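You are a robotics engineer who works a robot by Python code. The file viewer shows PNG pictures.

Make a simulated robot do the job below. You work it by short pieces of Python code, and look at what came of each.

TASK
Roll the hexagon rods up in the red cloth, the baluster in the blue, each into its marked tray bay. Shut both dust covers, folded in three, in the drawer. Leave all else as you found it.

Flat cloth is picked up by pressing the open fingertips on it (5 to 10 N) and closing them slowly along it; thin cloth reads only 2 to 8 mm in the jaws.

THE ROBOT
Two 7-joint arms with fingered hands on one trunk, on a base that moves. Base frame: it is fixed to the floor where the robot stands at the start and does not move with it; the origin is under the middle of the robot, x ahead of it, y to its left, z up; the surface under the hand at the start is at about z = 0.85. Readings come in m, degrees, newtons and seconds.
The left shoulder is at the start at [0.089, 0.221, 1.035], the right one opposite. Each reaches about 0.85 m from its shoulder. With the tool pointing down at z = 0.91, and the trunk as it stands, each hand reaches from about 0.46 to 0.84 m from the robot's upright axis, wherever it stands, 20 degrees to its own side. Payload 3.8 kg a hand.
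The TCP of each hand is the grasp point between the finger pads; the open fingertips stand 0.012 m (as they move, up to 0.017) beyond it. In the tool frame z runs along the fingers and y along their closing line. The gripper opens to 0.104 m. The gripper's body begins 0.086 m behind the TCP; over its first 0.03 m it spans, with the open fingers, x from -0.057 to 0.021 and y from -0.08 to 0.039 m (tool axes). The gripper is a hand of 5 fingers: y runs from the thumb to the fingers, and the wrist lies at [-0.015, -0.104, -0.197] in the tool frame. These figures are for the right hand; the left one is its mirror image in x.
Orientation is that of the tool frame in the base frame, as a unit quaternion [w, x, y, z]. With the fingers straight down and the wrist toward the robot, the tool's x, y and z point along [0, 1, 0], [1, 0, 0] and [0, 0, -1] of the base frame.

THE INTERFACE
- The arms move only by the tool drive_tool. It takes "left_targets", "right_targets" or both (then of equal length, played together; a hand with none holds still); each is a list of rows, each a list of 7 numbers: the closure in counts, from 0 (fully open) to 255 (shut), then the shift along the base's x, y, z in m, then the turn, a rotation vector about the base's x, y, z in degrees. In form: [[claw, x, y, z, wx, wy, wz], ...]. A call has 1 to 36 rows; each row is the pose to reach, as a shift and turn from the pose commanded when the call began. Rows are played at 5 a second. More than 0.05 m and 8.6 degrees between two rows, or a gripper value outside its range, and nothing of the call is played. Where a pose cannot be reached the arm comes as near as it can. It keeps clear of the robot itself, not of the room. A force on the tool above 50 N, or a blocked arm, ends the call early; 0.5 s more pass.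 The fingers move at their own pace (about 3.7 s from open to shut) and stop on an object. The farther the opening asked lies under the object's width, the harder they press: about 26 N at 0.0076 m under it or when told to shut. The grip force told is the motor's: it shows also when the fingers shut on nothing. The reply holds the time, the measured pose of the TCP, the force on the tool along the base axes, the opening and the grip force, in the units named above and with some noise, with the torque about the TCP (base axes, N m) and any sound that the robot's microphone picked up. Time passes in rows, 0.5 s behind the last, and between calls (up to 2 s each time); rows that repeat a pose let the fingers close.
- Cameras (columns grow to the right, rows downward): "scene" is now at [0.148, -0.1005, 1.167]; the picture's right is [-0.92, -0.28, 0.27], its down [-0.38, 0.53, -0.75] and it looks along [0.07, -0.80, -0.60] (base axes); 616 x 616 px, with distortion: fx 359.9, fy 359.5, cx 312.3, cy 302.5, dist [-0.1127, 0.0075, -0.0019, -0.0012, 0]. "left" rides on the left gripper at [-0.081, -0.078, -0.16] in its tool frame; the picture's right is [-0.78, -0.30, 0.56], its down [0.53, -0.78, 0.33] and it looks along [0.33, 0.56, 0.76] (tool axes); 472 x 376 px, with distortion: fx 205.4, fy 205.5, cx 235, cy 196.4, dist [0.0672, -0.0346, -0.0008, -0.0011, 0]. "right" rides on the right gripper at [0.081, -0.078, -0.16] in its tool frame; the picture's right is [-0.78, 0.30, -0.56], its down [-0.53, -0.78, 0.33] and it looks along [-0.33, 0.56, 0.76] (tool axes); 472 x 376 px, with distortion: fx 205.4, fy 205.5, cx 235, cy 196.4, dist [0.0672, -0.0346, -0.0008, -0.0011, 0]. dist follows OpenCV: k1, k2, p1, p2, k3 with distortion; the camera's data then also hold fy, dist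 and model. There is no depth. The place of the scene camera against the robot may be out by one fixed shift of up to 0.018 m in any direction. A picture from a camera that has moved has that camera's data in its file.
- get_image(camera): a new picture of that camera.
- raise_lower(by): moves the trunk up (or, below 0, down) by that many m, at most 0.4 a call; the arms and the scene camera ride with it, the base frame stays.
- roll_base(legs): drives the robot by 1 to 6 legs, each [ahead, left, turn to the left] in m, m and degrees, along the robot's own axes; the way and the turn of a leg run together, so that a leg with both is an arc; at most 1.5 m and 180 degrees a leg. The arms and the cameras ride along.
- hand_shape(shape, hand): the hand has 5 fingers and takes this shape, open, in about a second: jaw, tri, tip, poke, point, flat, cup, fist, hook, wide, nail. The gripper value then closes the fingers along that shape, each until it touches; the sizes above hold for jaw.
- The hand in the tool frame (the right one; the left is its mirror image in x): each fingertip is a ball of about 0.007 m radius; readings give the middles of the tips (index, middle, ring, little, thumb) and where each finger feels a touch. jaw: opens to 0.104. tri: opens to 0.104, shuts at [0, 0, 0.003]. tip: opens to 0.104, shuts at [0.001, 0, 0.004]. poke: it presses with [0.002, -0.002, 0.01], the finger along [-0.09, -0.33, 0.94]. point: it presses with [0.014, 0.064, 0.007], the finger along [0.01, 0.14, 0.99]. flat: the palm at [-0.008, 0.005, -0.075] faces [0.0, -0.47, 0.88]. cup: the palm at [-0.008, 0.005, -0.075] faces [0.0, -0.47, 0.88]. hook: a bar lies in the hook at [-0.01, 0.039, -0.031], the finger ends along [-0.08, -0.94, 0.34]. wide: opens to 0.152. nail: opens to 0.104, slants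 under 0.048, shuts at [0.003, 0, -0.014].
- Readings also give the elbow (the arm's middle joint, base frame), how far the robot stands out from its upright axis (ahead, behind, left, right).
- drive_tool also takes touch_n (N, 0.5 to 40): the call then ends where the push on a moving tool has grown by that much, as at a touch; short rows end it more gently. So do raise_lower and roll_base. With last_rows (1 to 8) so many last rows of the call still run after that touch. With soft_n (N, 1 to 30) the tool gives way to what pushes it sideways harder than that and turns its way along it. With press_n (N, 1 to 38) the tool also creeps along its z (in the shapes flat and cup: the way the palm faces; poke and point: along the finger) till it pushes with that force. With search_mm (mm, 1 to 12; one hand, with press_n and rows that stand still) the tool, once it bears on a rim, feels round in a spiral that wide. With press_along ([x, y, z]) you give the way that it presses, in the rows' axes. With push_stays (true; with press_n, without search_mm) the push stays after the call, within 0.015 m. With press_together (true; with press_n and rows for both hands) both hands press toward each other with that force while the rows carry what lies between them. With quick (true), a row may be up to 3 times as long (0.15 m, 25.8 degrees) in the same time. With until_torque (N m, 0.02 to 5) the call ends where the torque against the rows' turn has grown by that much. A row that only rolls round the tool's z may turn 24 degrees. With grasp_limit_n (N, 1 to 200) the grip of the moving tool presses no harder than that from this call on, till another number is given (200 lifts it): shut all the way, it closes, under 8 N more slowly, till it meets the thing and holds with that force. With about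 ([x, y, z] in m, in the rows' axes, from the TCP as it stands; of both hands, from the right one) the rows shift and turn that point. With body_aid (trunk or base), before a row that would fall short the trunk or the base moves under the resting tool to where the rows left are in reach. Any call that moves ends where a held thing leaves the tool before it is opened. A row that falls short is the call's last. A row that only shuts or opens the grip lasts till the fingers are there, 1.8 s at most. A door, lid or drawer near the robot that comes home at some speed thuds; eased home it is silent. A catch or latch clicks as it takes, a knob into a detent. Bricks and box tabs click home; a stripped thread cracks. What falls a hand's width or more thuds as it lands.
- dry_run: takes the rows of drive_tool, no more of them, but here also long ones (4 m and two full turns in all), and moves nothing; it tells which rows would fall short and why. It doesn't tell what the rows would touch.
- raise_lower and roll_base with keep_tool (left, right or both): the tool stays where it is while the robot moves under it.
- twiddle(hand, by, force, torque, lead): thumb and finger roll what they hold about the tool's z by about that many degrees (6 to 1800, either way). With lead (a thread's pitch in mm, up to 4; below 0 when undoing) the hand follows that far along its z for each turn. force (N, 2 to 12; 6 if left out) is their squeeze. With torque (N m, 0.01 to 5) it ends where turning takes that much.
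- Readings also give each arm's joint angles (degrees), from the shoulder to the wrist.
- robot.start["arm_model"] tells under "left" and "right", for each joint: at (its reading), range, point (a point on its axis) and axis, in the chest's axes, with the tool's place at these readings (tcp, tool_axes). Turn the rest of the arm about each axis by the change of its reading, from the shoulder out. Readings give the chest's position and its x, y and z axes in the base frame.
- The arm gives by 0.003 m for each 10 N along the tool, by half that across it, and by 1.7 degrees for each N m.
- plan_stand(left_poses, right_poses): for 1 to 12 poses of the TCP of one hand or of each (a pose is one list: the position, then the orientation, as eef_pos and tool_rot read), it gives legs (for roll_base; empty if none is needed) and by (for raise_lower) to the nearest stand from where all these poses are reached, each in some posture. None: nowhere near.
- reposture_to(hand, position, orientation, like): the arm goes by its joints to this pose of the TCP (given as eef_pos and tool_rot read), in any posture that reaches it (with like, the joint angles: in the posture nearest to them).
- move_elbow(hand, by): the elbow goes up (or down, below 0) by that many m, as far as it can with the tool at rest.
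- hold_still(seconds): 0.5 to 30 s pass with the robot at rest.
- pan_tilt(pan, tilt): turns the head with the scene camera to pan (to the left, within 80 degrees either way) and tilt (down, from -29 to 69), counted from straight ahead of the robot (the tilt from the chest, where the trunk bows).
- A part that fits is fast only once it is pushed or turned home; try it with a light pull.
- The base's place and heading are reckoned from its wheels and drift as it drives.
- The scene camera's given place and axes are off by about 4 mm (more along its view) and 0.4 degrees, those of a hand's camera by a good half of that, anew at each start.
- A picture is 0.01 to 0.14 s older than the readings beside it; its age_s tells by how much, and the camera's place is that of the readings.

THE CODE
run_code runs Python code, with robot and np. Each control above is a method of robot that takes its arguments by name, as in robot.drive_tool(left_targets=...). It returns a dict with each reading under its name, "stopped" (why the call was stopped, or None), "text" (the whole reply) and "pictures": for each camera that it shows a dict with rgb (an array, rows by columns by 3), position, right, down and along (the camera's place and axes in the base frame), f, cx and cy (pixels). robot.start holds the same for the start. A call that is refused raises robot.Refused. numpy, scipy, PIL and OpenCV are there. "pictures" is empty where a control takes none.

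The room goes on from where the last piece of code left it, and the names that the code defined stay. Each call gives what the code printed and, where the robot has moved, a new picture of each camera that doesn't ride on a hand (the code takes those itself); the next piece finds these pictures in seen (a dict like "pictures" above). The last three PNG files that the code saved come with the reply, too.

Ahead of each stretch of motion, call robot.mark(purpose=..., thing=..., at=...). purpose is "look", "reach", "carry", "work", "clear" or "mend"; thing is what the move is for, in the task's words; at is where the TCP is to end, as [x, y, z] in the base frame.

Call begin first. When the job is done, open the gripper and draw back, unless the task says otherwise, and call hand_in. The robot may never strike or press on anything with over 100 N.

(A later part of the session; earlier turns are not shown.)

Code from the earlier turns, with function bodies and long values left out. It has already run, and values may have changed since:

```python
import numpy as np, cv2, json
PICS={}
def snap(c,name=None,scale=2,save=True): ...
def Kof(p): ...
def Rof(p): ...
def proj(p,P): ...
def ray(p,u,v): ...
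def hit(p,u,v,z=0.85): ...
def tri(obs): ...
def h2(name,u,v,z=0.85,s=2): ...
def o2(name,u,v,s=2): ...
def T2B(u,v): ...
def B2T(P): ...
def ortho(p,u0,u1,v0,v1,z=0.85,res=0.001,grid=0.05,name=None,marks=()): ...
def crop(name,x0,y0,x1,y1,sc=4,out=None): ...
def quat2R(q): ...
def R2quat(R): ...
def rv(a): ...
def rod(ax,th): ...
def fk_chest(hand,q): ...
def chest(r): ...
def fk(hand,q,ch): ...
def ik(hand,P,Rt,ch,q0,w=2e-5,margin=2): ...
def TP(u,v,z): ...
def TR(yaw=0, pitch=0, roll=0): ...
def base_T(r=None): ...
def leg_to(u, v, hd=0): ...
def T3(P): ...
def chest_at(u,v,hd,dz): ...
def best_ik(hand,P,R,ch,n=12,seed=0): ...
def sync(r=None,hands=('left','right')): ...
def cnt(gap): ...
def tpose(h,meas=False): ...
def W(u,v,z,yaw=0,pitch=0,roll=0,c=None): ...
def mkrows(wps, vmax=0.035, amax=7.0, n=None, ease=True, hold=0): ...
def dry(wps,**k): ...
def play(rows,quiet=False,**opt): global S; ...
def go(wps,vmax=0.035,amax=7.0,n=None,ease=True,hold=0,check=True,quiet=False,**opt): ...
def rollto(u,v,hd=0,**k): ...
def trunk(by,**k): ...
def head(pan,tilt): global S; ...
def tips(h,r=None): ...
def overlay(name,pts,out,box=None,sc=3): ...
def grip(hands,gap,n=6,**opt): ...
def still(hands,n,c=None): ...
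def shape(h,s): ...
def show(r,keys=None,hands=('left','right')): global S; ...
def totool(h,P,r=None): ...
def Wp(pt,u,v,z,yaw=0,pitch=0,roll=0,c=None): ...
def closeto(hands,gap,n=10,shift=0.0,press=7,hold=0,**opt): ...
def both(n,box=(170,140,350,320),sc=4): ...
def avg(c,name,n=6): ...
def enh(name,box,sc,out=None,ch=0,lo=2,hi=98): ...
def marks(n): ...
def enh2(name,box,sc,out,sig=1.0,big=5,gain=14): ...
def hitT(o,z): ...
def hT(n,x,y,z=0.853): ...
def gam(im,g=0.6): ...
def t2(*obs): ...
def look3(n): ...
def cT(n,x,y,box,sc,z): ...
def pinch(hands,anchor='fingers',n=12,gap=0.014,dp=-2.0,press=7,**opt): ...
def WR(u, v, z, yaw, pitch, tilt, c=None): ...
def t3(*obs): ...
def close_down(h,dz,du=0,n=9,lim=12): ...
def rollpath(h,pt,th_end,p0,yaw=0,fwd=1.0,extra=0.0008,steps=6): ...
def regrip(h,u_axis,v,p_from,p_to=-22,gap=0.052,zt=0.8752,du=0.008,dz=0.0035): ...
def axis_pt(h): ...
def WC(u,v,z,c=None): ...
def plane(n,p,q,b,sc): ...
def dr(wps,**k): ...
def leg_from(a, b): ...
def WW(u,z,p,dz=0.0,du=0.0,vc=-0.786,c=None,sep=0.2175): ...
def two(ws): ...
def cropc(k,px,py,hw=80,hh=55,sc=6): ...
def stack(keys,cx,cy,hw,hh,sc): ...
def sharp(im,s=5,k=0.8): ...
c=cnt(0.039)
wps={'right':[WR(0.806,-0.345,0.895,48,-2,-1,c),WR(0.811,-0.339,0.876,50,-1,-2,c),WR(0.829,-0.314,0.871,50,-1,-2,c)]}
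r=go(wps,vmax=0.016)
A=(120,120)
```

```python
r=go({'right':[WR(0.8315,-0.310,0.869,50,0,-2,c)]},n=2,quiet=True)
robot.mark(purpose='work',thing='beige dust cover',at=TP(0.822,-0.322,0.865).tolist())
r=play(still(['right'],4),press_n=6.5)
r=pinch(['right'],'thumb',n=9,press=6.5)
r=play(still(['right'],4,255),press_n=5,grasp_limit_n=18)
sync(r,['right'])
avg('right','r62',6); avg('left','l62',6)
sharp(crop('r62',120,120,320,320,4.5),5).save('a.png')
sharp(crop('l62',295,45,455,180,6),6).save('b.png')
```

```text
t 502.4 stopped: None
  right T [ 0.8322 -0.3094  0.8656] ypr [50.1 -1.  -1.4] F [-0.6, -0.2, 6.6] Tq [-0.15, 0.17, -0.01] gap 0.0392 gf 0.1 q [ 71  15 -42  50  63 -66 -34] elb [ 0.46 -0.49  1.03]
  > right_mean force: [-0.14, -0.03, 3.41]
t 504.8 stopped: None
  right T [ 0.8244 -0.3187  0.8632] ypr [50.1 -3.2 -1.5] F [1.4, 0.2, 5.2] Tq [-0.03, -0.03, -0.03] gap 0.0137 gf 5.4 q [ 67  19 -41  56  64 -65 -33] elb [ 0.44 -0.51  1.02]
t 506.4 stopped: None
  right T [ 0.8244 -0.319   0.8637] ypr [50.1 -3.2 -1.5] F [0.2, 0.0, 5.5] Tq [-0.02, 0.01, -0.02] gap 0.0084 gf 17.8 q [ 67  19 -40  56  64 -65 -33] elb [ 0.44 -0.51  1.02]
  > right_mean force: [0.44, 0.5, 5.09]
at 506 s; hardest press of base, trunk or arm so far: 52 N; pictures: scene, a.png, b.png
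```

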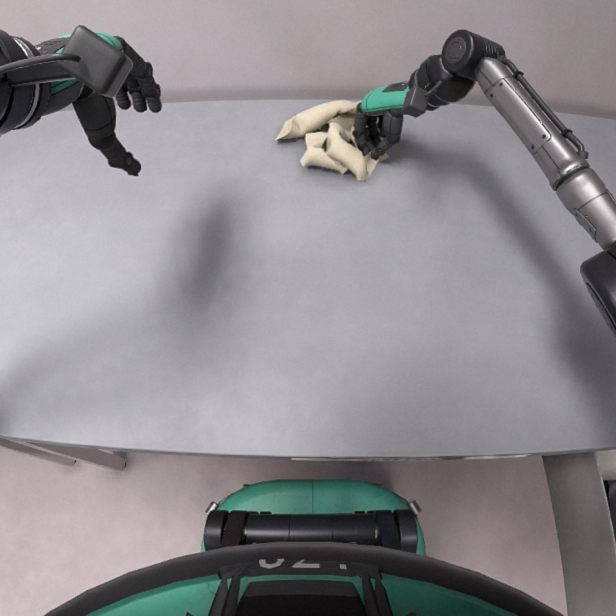

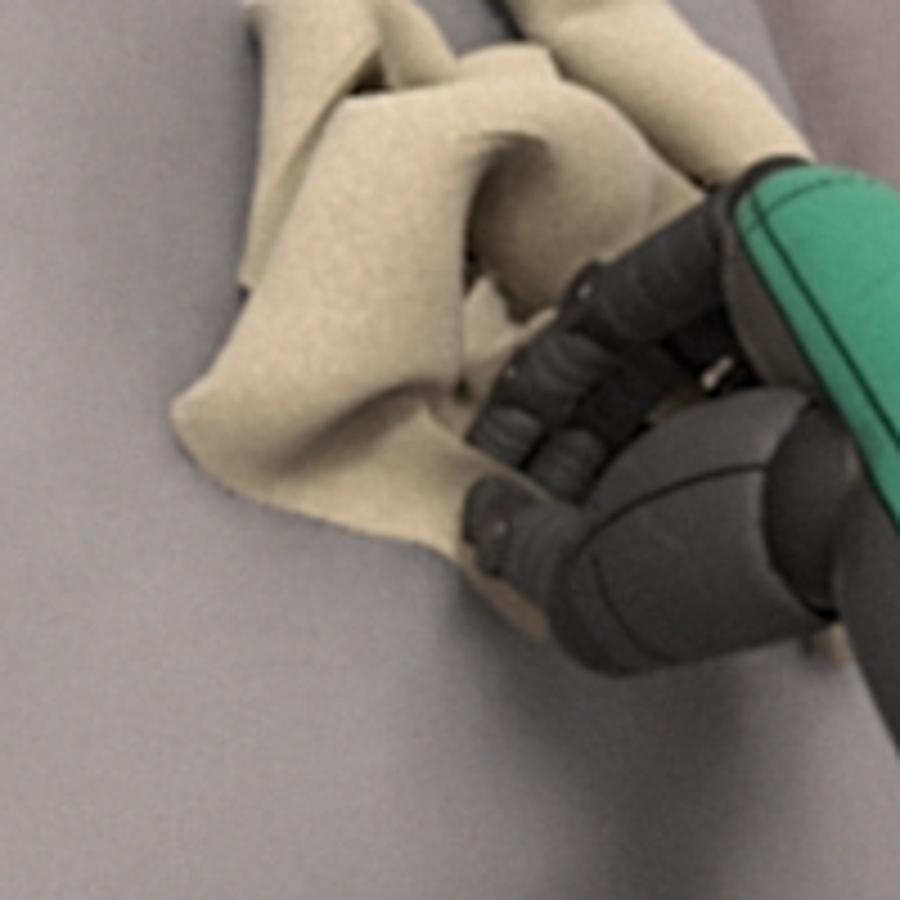

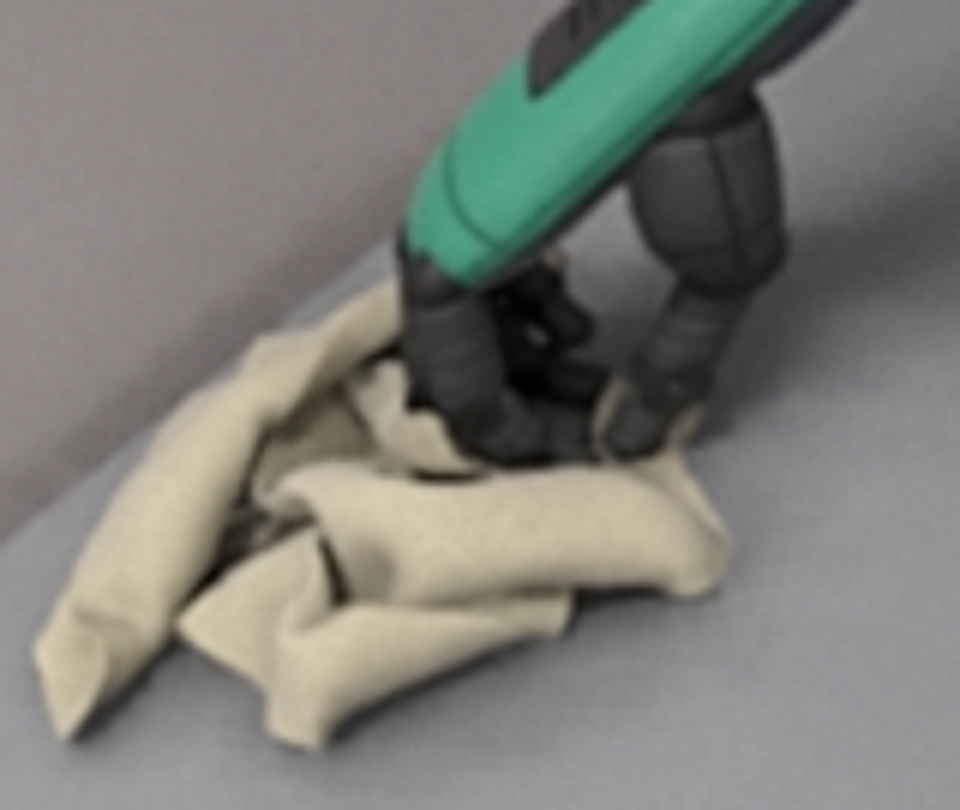

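```python
robot.mark(purpose='work',thing='beige dust cover',at=TP(0.70,-0.38,1.10).tolist())
wps={'right':[W(0.816,-0.325,0.89,48,-4),W(0.77,-0.355,0.99,35,-10),W(0.70,-0.38,1.10,20,-22)]}
print(dr(wps))
r=go(wps,vmax=0.025)
avg('right','r63',6); avg('left','l63',6); avg('scene','c63',6)
sharp(crop('r63',0,0,472,376,2),3).save('a.png')
sharp(crop('l63',270,0,472,200,4.5),5).save('b.png')
sharp(crop('c63',250,0,530,220,3.5),4).save('c.png')
```

```text
every row is in reach
t 509.5 stopped: None
  right T [ 0.7    -0.3805  1.096 ] ypr [ 20.1 -21.7  -0.2] F [0.1, 0.4, -1.0] Tq [-0.04, -0.08, -0.05] gap 0.0062 gf 18.0 q [ 57  45 -22 119  50 -80  23] elb [ 0.37 -0.63  1.02]
at 514 s; hardest press of base, trunk or arm so far: 52 N; pictures: scene, a.png, b.png, c.png
```

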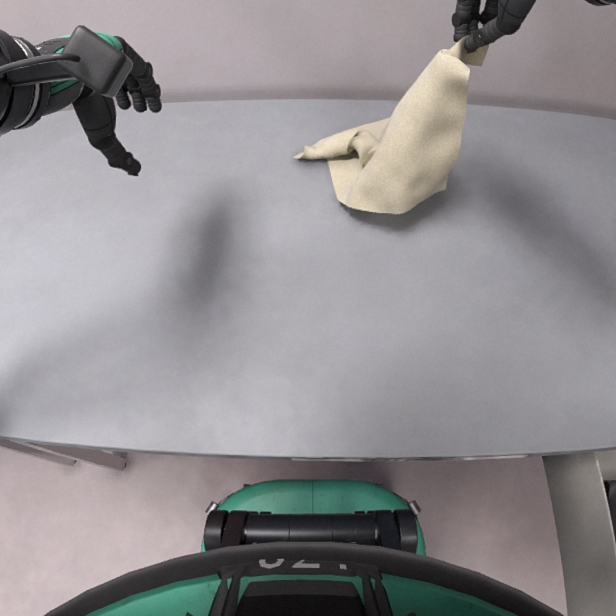

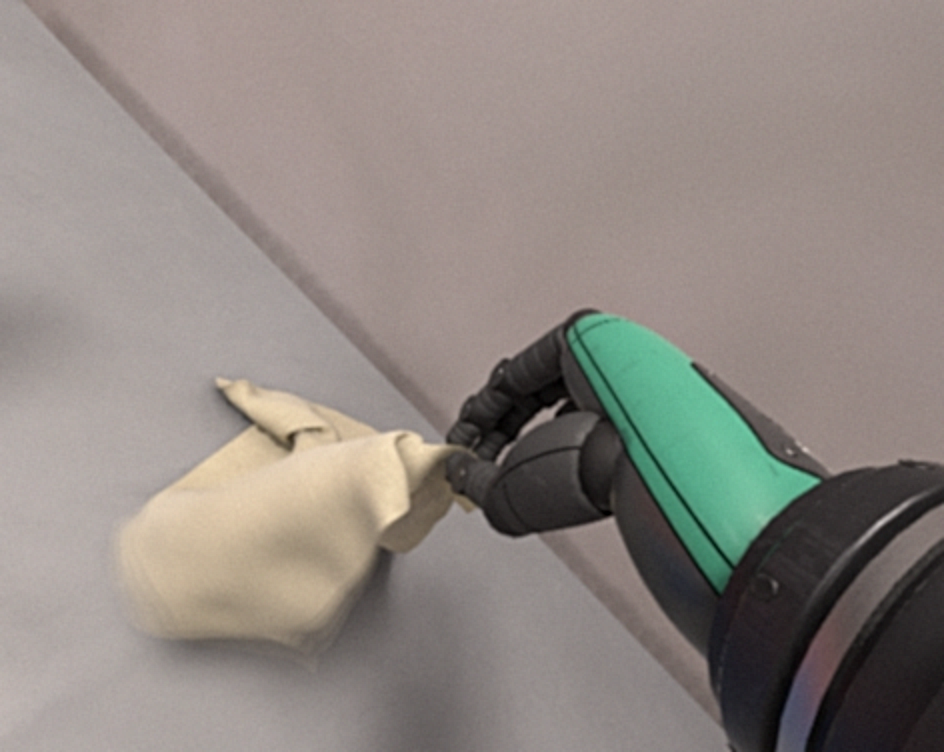

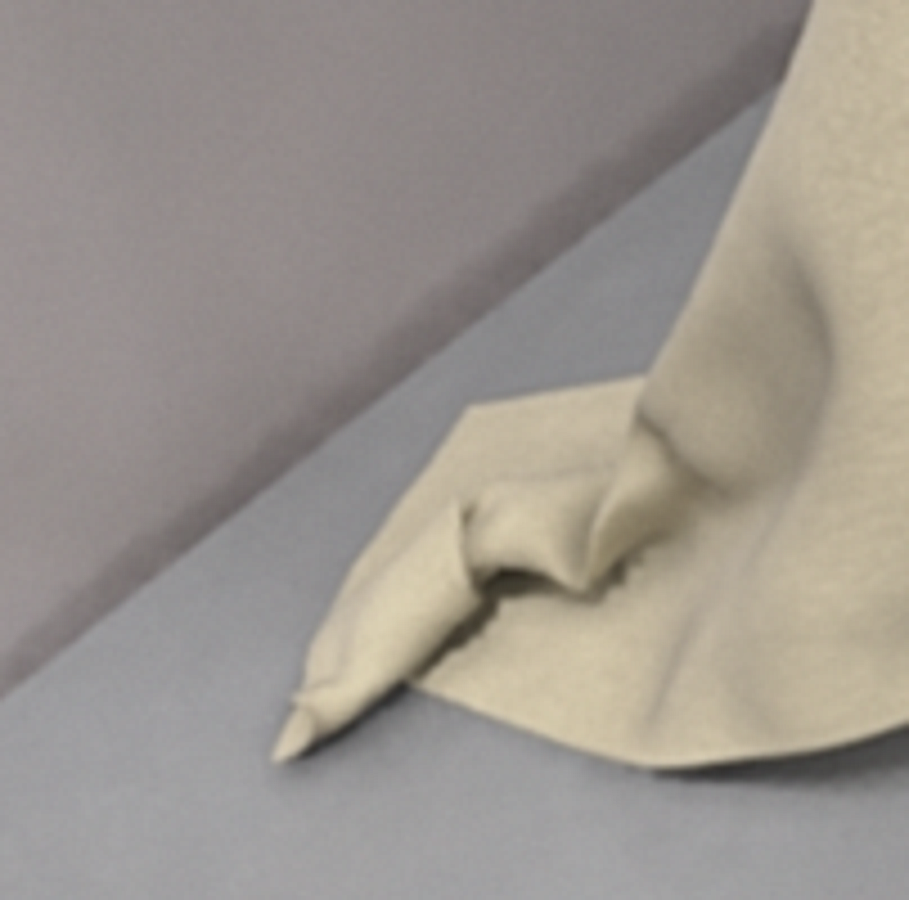

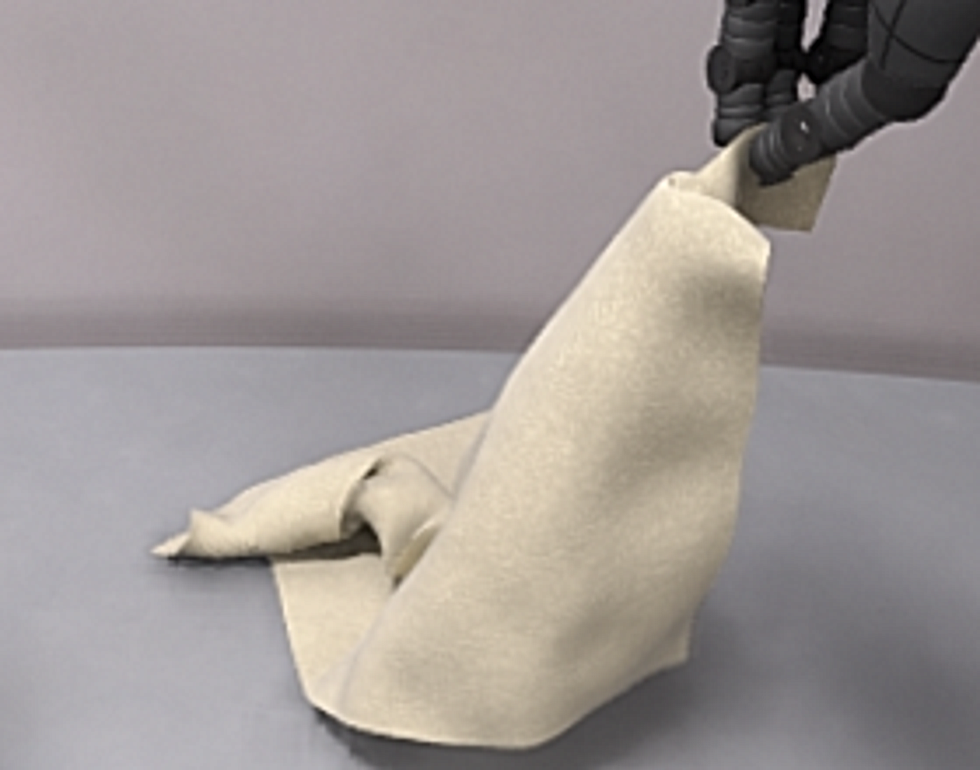

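```python
robot.mark(purpose='work',thing='beige dust cover',at=TP(0.60,-0.27,1.12).tolist())
r=robot.raise_lower(by=0.11); sync(r); show(r)
wps={'right':[W(0.63,-0.29,1.18,14,-25),W(0.60,-0.26,1.13,10,-24)],'left':[W(0.62,0.0,1.12,-6,-20),W(0.61,0.04,1.08,-6,-18)]}
print(dr(wps))
r=go(wps,vmax=0.022)
r=robot.hold_still(seconds=0.5)
avg('right','r64',3); avg('left','l64',3); avg('scene','c64',3)
sharp(crop('r64',0,0,472,376,2),3).save('a.png')
sharp(crop('l64',0,0,472,376,2),3).save('b.png')
sharp(crop('c64',220,130,500,380,3.5),4).save('c.png')
```

```text
t 516.3 stopped: None
  left T [ 0.6158 -0.0446  1.1488] ypr [ -6.5 -20.1   0.1] F [-1.1, 0.0, 0.8] Tq [0.02, 0.0, 0.02] gap 0.0605 gf 0.1 q [ 36  40 -21 135  28 -91  37] elb [0.31 0.19 1.08]
  right T [ 0.7    -0.3803  1.2046] ypr [ 20.  -21.7   0.3] F [0.0, 0.4, -0.5] Tq [-0.04, -0.02, -0.06] gap 0.0062 gf 18.1 q [ 52  41 -23 112  48 -78  20] elb [ 0.35 -0.61  1.13]
every row is in reach
t 519.8 stopped: None
  right T [ 0.5992 -0.2599  1.1317] ypr [ 10.5 -24.2  -0.3] F [0.3, 0.5, -0.5] Tq [-0.06, -0.02, -0.06] gap 0.0062 gf 18.2 q [ 45  32 -44 135  14 -92  49] elb [ 0.35 -0.57  1.08]
  left T [0.6098 0.0404 1.0813] ypr [ -5.8 -18.1  -0.3] F [-0.9, 0.0, 0.6] Tq [0.03, -0.02, 0.01] gap 0.0605 gf 0.1 q [ 10  51  -2 134  35 -73  30] elb [0.21 0.24 1.08]
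at 521 s; hardest press of base, trunk or arm so far: 52 N; pictures: scene, a.png, b.png, c.png
```

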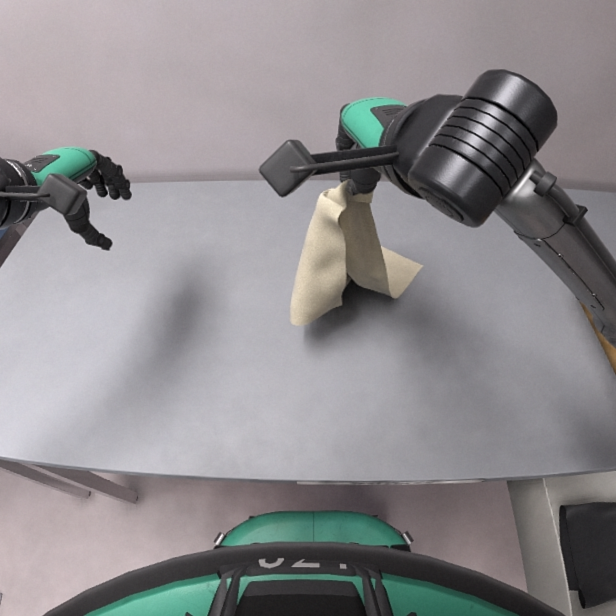

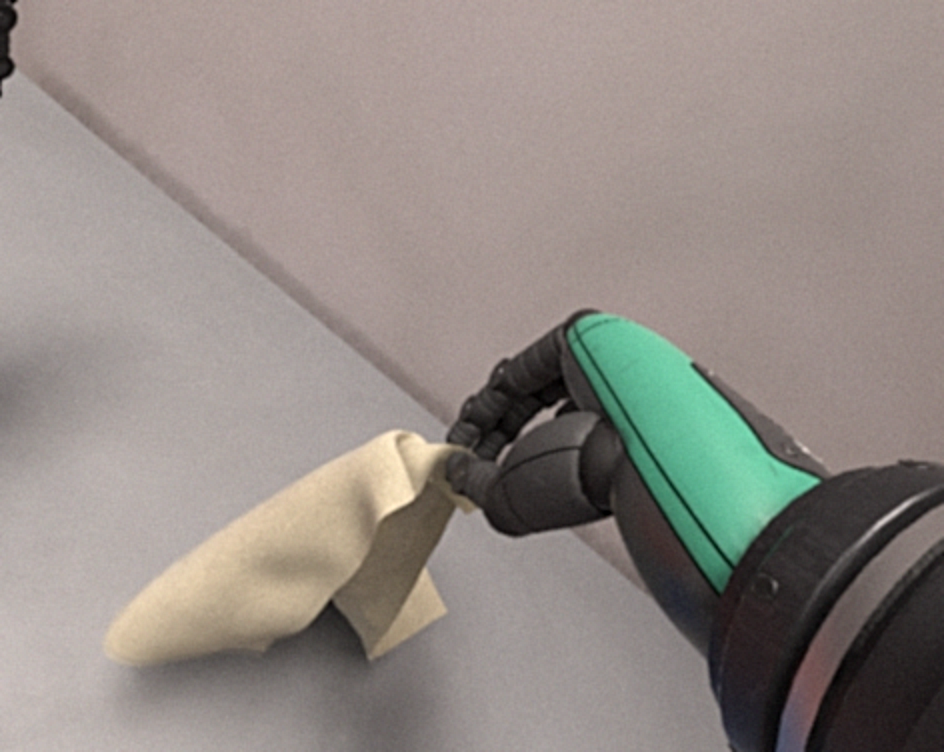

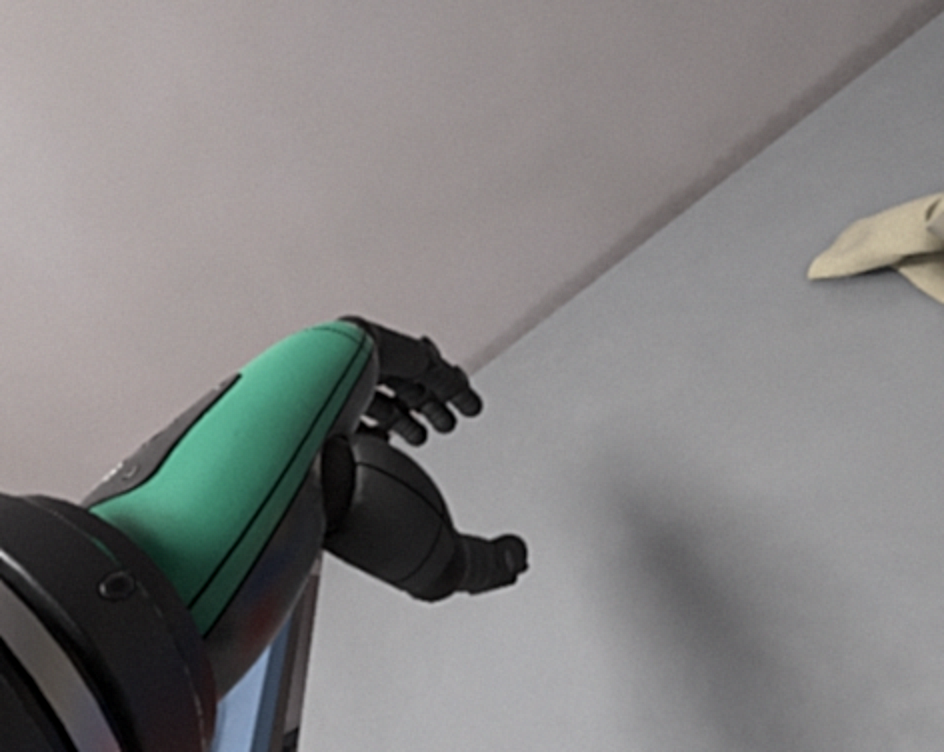

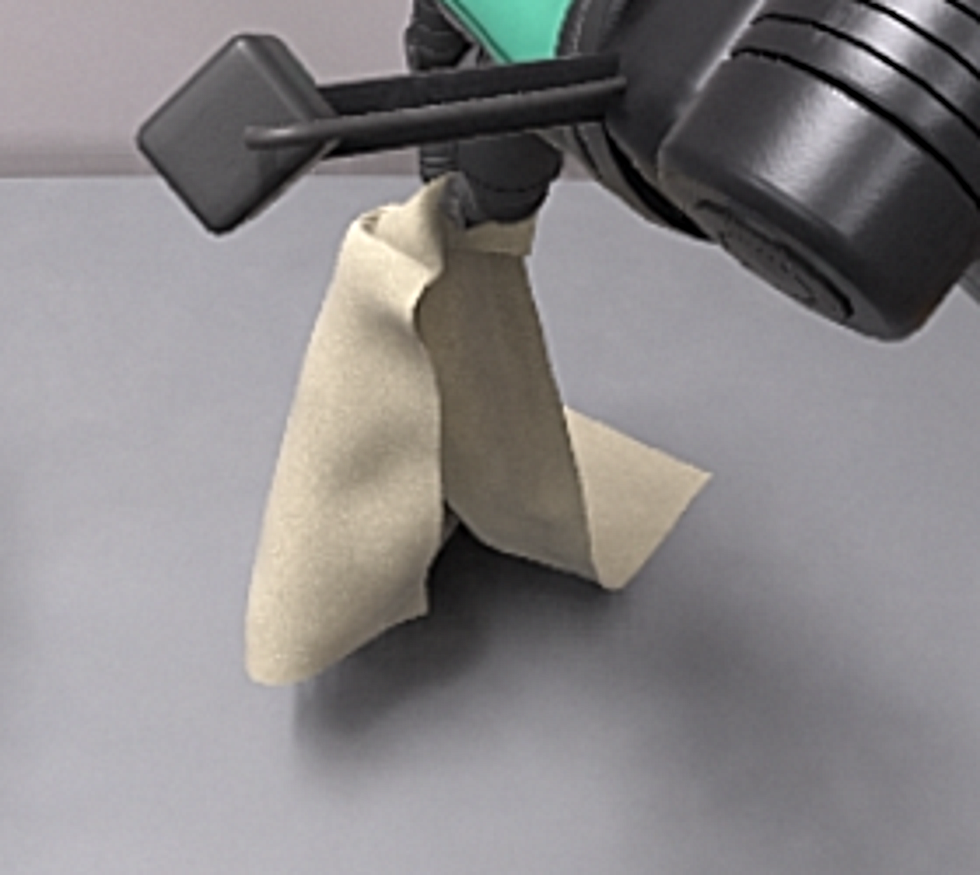

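```python
C=(220,130)
print('N',t3(('c64',426,612,C,3.5),('r64',265,651,(0,0),2)))
print('flare',t3(('c64',268,684,C,3.5),('r64',118,660,(0,0),2)))
print('F',cT('c64',711,475,C,3.5,0.856),hT('r64',446,613,0.856))
print('fold',cT('c64',613,590,C,3.5,0.856),hT('r64',371,660,0.856))
print('L',hT('l64',809,277,0.856))
```

```text
N (array([ 0.5853, -0.2569,  0.9267]), array([0.0032, 0.0032]))
flare (array([ 0.5482, -0.189 ,  0.9229]), array([0.0044, 0.0044]))
F [ 0.7358 -0.4282  0.856 ] [ 0.7362 -0.4259  0.856 ]
fold [ 0.6524 -0.3599  0.856 ] [ 0.6533 -0.361   0.856 ]
L [ 0.796  -0.2335  0.856 ]
at 521 s; hardest press of base, trunk or arm so far: 52 N; pictures: none, as the robot has not moved
```

```python
robot.mark(purpose='work',thing='beige dust cover',at=TP(0.65,-0.44,0.955).tolist())
wps={'right':[W(0.605,-0.262,1.07,4,-21),W(0.625,-0.34,1.015,-4,-17),W(0.65,-0.43,0.96,-4,-12)]}
print(dr(wps))
r=go(wps,vmax=0.018)
r=robot.hold_still(seconds=0.5)
avg('right','r65',3); avg('left','l65',3); avg('scene','c65',3)
sharp(crop('r65',0,0,472,376,2),3).save('a.png')
sharp(crop('c65',240,170,520,400,3.5),4).save('c.png')
```

```text
every row is in reach
t 526.1 stopped: None
  right T [ 0.6499 -0.4304  0.9614] ypr [ -3.7 -11.9  -0.3] F [0.1, 0.4, 0.0] Tq [-0.06, 0.02, -0.04] gap 0.0062 gf 18.5 q [ 27  53 -37 119  19 -68  54] elb [ 0.26 -0.65  1.1 ]
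at 527 s; hardest press of base, trunk or arm so far: 52 N; pictures: scene, a.png, c.png
```

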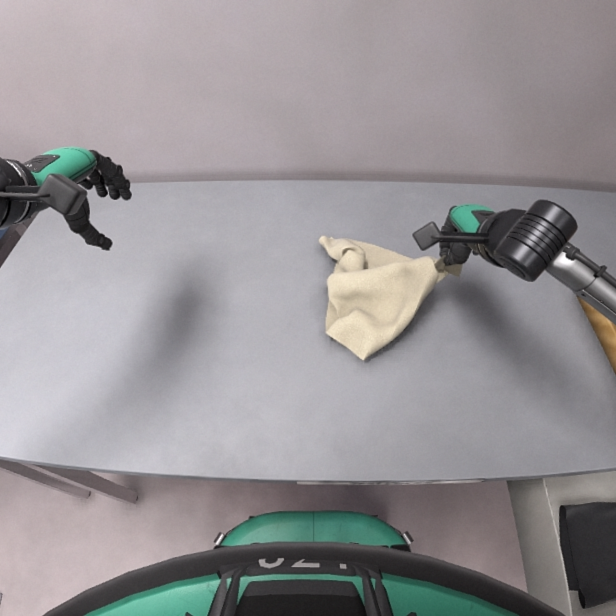

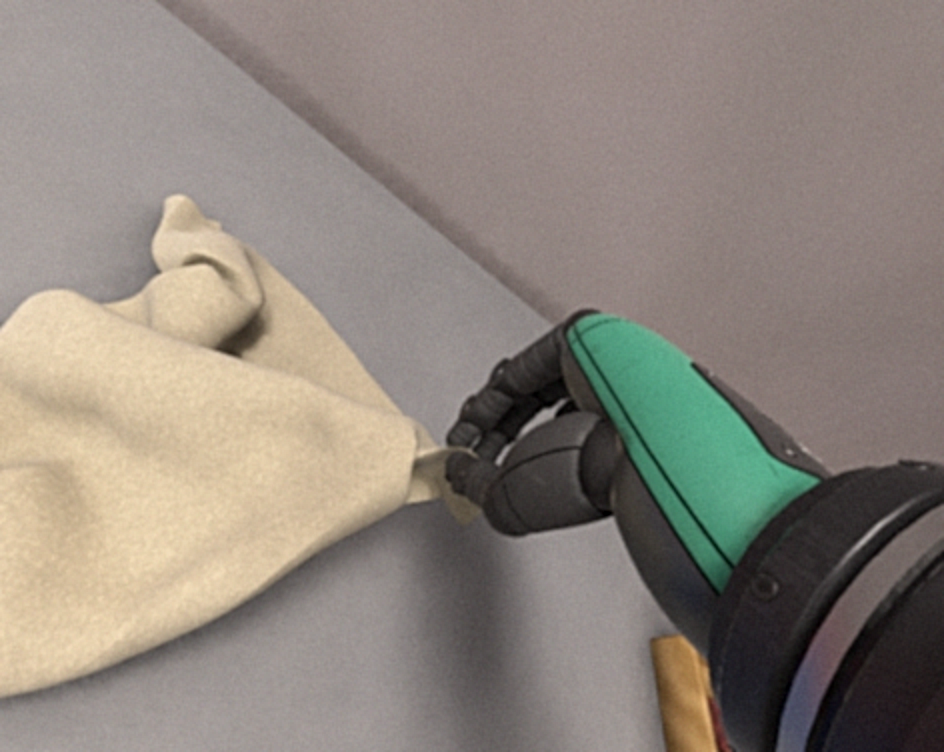

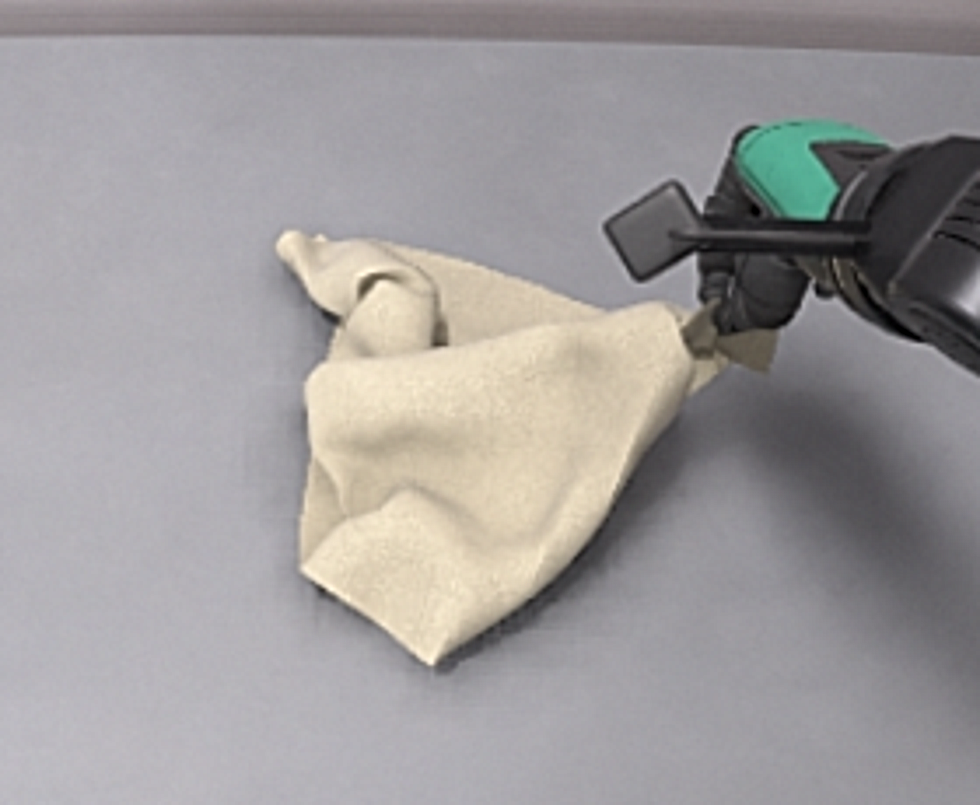

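```python
C=(240,170)
for nm,(x,y) in dict(N=(435,665),le=(302,568),se=(530,597),se2=(590,530),bump=(412,492),L=(280,238)).items():
    print(nm,cT('c65',x,y,C,3.5,0.858),cT('c65',x,y,C,3.5,0.875))
ortho(PICS['c65'],0.48,0.82,-0.48,-0.16,z=0.858,res=0.0004,grid=0.02,name='a')
```

```text
N [ 0.5246 -0.2921  0.858 ] [ 0.5154 -0.2893  0.875 ]
le [ 0.5779 -0.2319  0.858 ] [ 0.5669 -0.2311  0.875 ]
se [ 0.5612 -0.3409  0.858 ] [ 0.5507 -0.3365  0.875 ]
se2 [ 0.6001 -0.3762  0.858 ] [ 0.5884 -0.3707  0.875 ]
bump [ 0.6237 -0.2886  0.858 ] [ 0.6112 -0.286   0.875 ]
L [ 0.8128 -0.2239  0.858 ] [ 0.794  -0.2234  0.875 ]
at 527 s; hardest press of base, trunk or arm so far: 52 N; pictures: a.png
```

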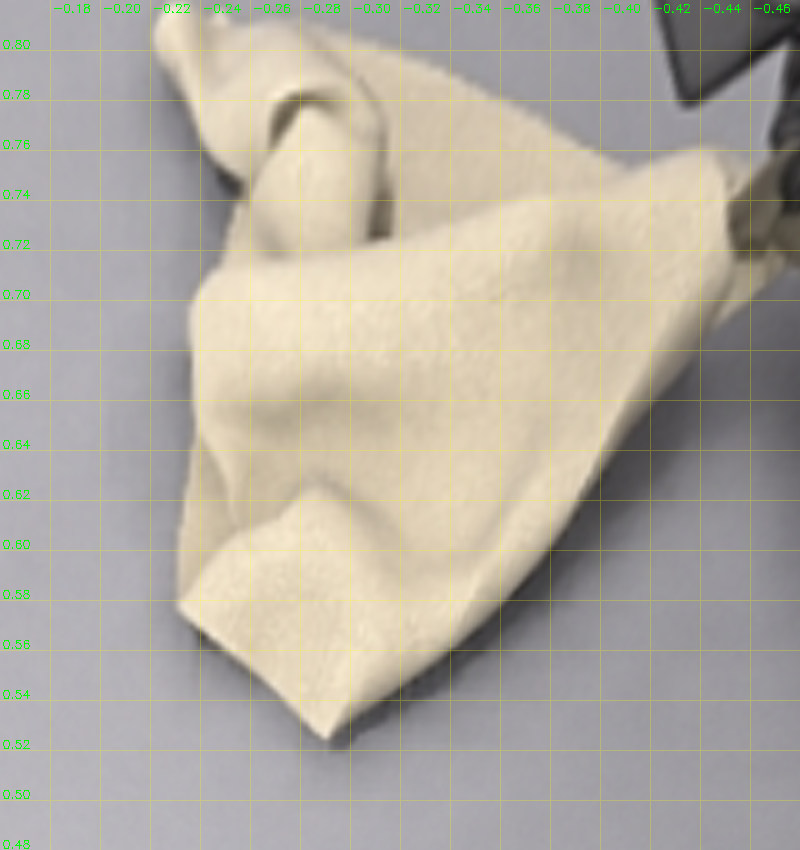

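```python
c=cnt(0.046)
for yl in (-5,-15,-25):
    wps={'left':[W(0.58,-0.16,1.02,yl,-12,c=c),W(0.567,-0.285,0.93,yl,-4,c=c),W(0.567,-0.293,0.866,yl,-2,c=c)],
     'right':[W(0.645,-0.465,0.925,8,-10),W(0.64,-0.485,0.90,16,-8),W(0.64,-0.485,0.90,16,-8)]}
    print(yl,dr(wps))
```

```text
-5 every row is in reach
-15 every row is in reach
-25 every row is in reach
at 527 s; hardest press of base, trunk or arm so far: 52 N; pictures: scene
```

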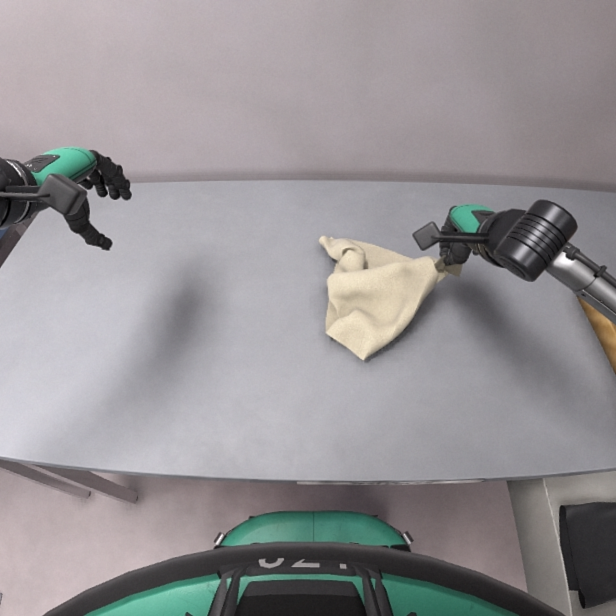

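```python
robot.mark(purpose='reach',thing='beige dust cover',at=TP(0.567,-0.293,0.868).tolist())
wps={'left':[W(0.59,-0.12,1.03,-10,-14,c=c),W(0.567,-0.27,0.945,-14,-5,c=c)],
     'right':[W(0.645,-0.46,0.925,8,-10),W(0.64,-0.48,0.90,16,-8)]}
r=go(wps,vmax=0.03)
avg('right','r66',4); avg('left','l66',6); avg('scene','c66',4)
sharp(crop('l66',0,0,472,376,2),3).save('b.png')
sharp(crop('r66',0,0,472,376,2),3).save('a.png')
sharp(crop('c66',240,170,520,400,3.5),4).save('c.png')
```

```text
t 530.1 stopped: None
  left T [ 0.5666 -0.2701  0.9462] ypr [-13.6  -5.1  -0.1] F [-0.9, 0.1, 0.0] Tq [-0.02, -0.12, 0.02] gap 0.0456 gf 0.0 q [ 30  11 -55 112   0 -88  45] elb [0.31 0.04 1.01]
  right T [ 0.6399 -0.4802  0.9024] ypr [16.1 -8.3 -0.2] F [0.4, 0.5, -0.1] Tq [-0.07, 0.05, -0.04] gap 0.0062 gf 18.1 q [ 23  65 -40 109  43 -41  27] elb [ 0.23 -0.69  1.14]
at 530 s; hardest press of base, trunk or arm so far: 52 N; pictures: scene, b.png, a.png, c.png
```

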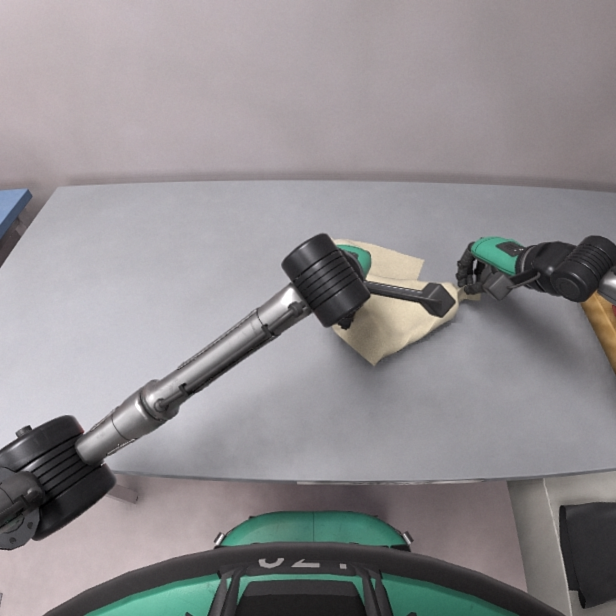

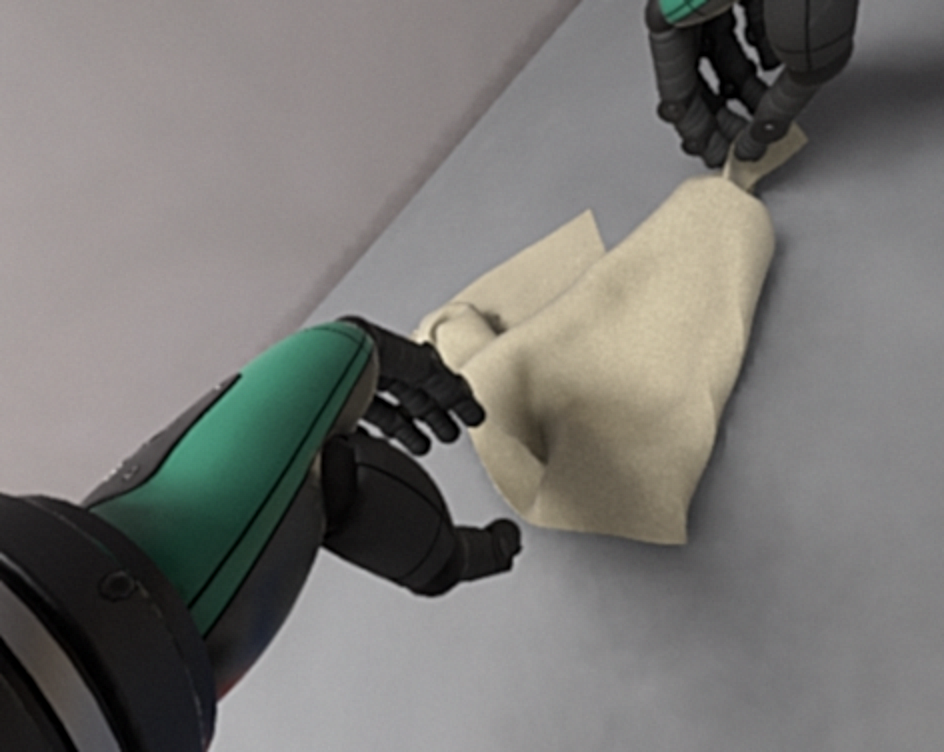

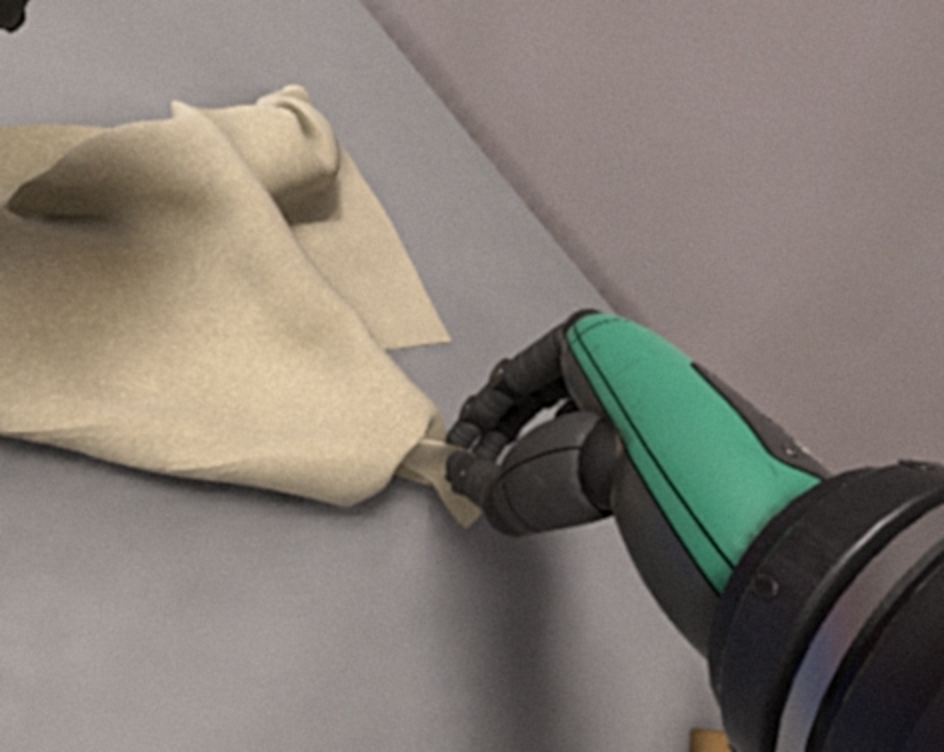

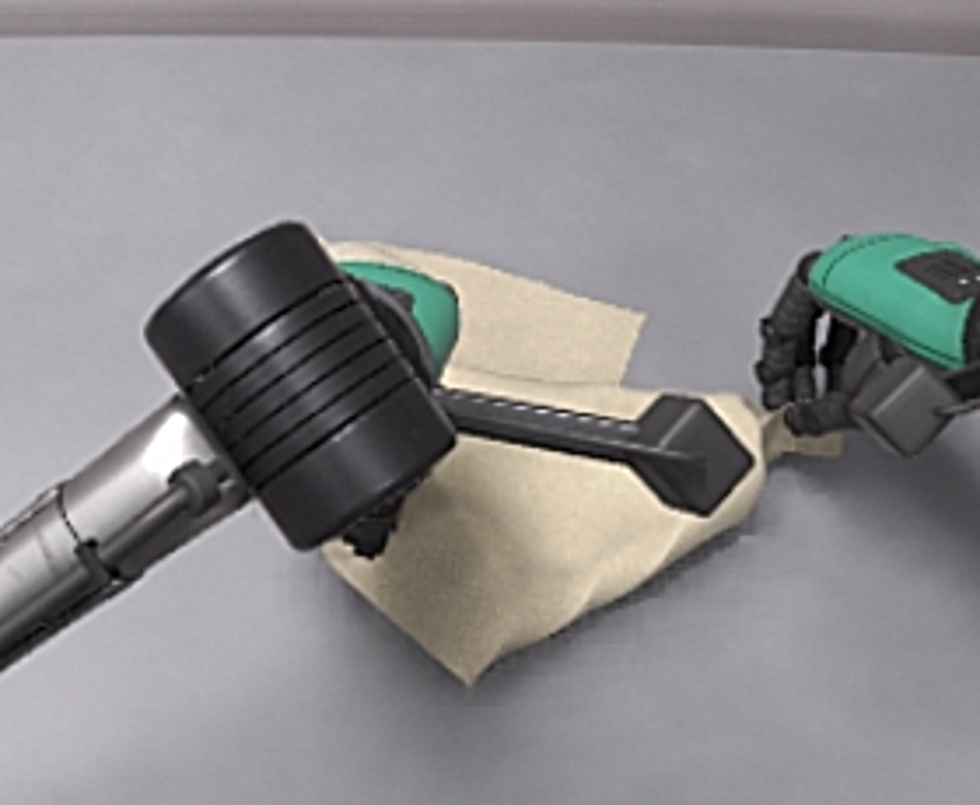

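```python
for nm,(x,y) in dict(N=(686,545),le=(600,535),le2=(528,524),se=(693,490),se2=(722,410),se3=(745,350),valley=(545,462)).items():
    print(nm,hT('l66',x,y,0.857))
print(t3(('l66',686,545,(0,0),2),('c66',470,685,(240,170),3.5)), cT('c66',470,685,(240,170),3.5,0.857))
ortho(PICS['l66'],0.48,0.72,-0.48,-0.20,z=0.857,res=0.0003,grid=0.02,name='a')
```

```text
N [ 0.5103 -0.312   0.857 ]
le [ 0.5399 -0.2803  0.857 ]
le2 [ 0.5728 -0.2475  0.857 ]
se [ 0.5277 -0.3339  0.857 ]
se2 [ 0.5494 -0.3749  0.857 ]
se3 [ 0.5664 -0.4076  0.857 ]
valley [ 0.5972 -0.2807  0.857 ]
(array([ 0.5122, -0.3097,  0.8578]), array([0.0031, 0.0031])) [ 0.5148 -0.3076  0.857 ]
at 530 s; hardest press of base, trunk or arm so far: 52 N; pictures: a.png
```

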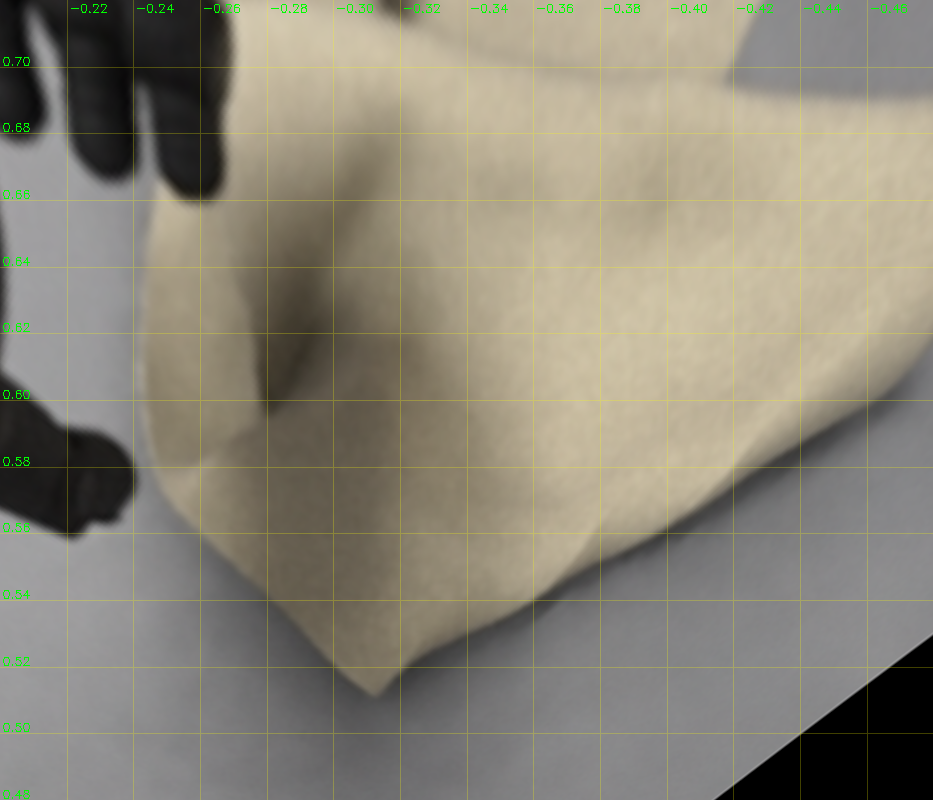

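```python
wps={'left':[W(0.562,-0.303,0.895,-8,-3,c=c),W(0.561,-0.3095,0.868,-7,-2,c=c)]}
print(dr(wps))
r=go(wps,vmax=0.02)
robot.mark(purpose='work',thing='beige dust cover',at=TP(0.546,-0.308,0.865).tolist())
r=play(still(['left'],4),press_n=6.5)
avg('left','l67a',2)
r=pinch(['left'],'thumb',n=10,press=6.5)
r=play(still(['left'],4,255),press_n=5,grasp_limit_n=18)
sync(r,['left'])
avg('left','l67',6); avg('right','r67',4)
sharp(crop('l67a',170,120,370,320,4.5),5).save('a.png')
sharp(crop('l67',170,120,370,320,4.5),5).save('b.png')
sharp(crop('r67',0,0,472,376,2),3).save('c.png')
```

```text
every row is in reach
t 531.8 stopped: None
  left T [ 0.5605 -0.31    0.8694] ypr [-6.7 -1.8 -0.2] F [-0.7, -0.3, 0.5] Tq [0.05, -0.09, 0.04] gap 0.0456 gf 0.1 q [ 27   3 -59  96  -8 -83  54] elb [0.3 0.  1. ]
t 532.9 stopped: None
  left T [ 0.5611 -0.3101  0.8668] ypr [-6.7 -1.8 -0.3] F [-0.9, 0.3, 6.3] Tq [0.04, 0.03, 0.01] gap 0.0459 gf 0.1 q [ 27   3 -59  96  -8 -83  54] elb [0.3 0.  1. ]
  > left_mean force: [-0.74, 0.15, 3.95]
t 535.6 stopped: None
  left T [ 0.5458 -0.3089  0.8654] ypr [-6.8 -4.2 -0.2] F [0.4, -0.8, 6.2] Tq [-0.05, -0.18, 0.01] gap 0.0126 gf 5.3 q [ 25   5 -61 100 -12 -82  56] elb [0.28 0.01 0.99]
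t 537.0 stopped: None
  left T [ 0.5454 -0.3078  0.8659] ypr [-6.8 -4.3 -0.3] F [-0.3, -0.1, 6.5] Tq [-0.02, -0.11, 0.03] gap 0.0053 gf 17.8 q [ 24   5 -61 100 -12 -82  56] elb [0.28 0.01 0.99]
  > left_mean force: [0.04, -0.32, 5.82]
at 537 s; hardest press of base, trunk or arm so far: 52 N; pictures: scene, a.png, b.png, c.png
```

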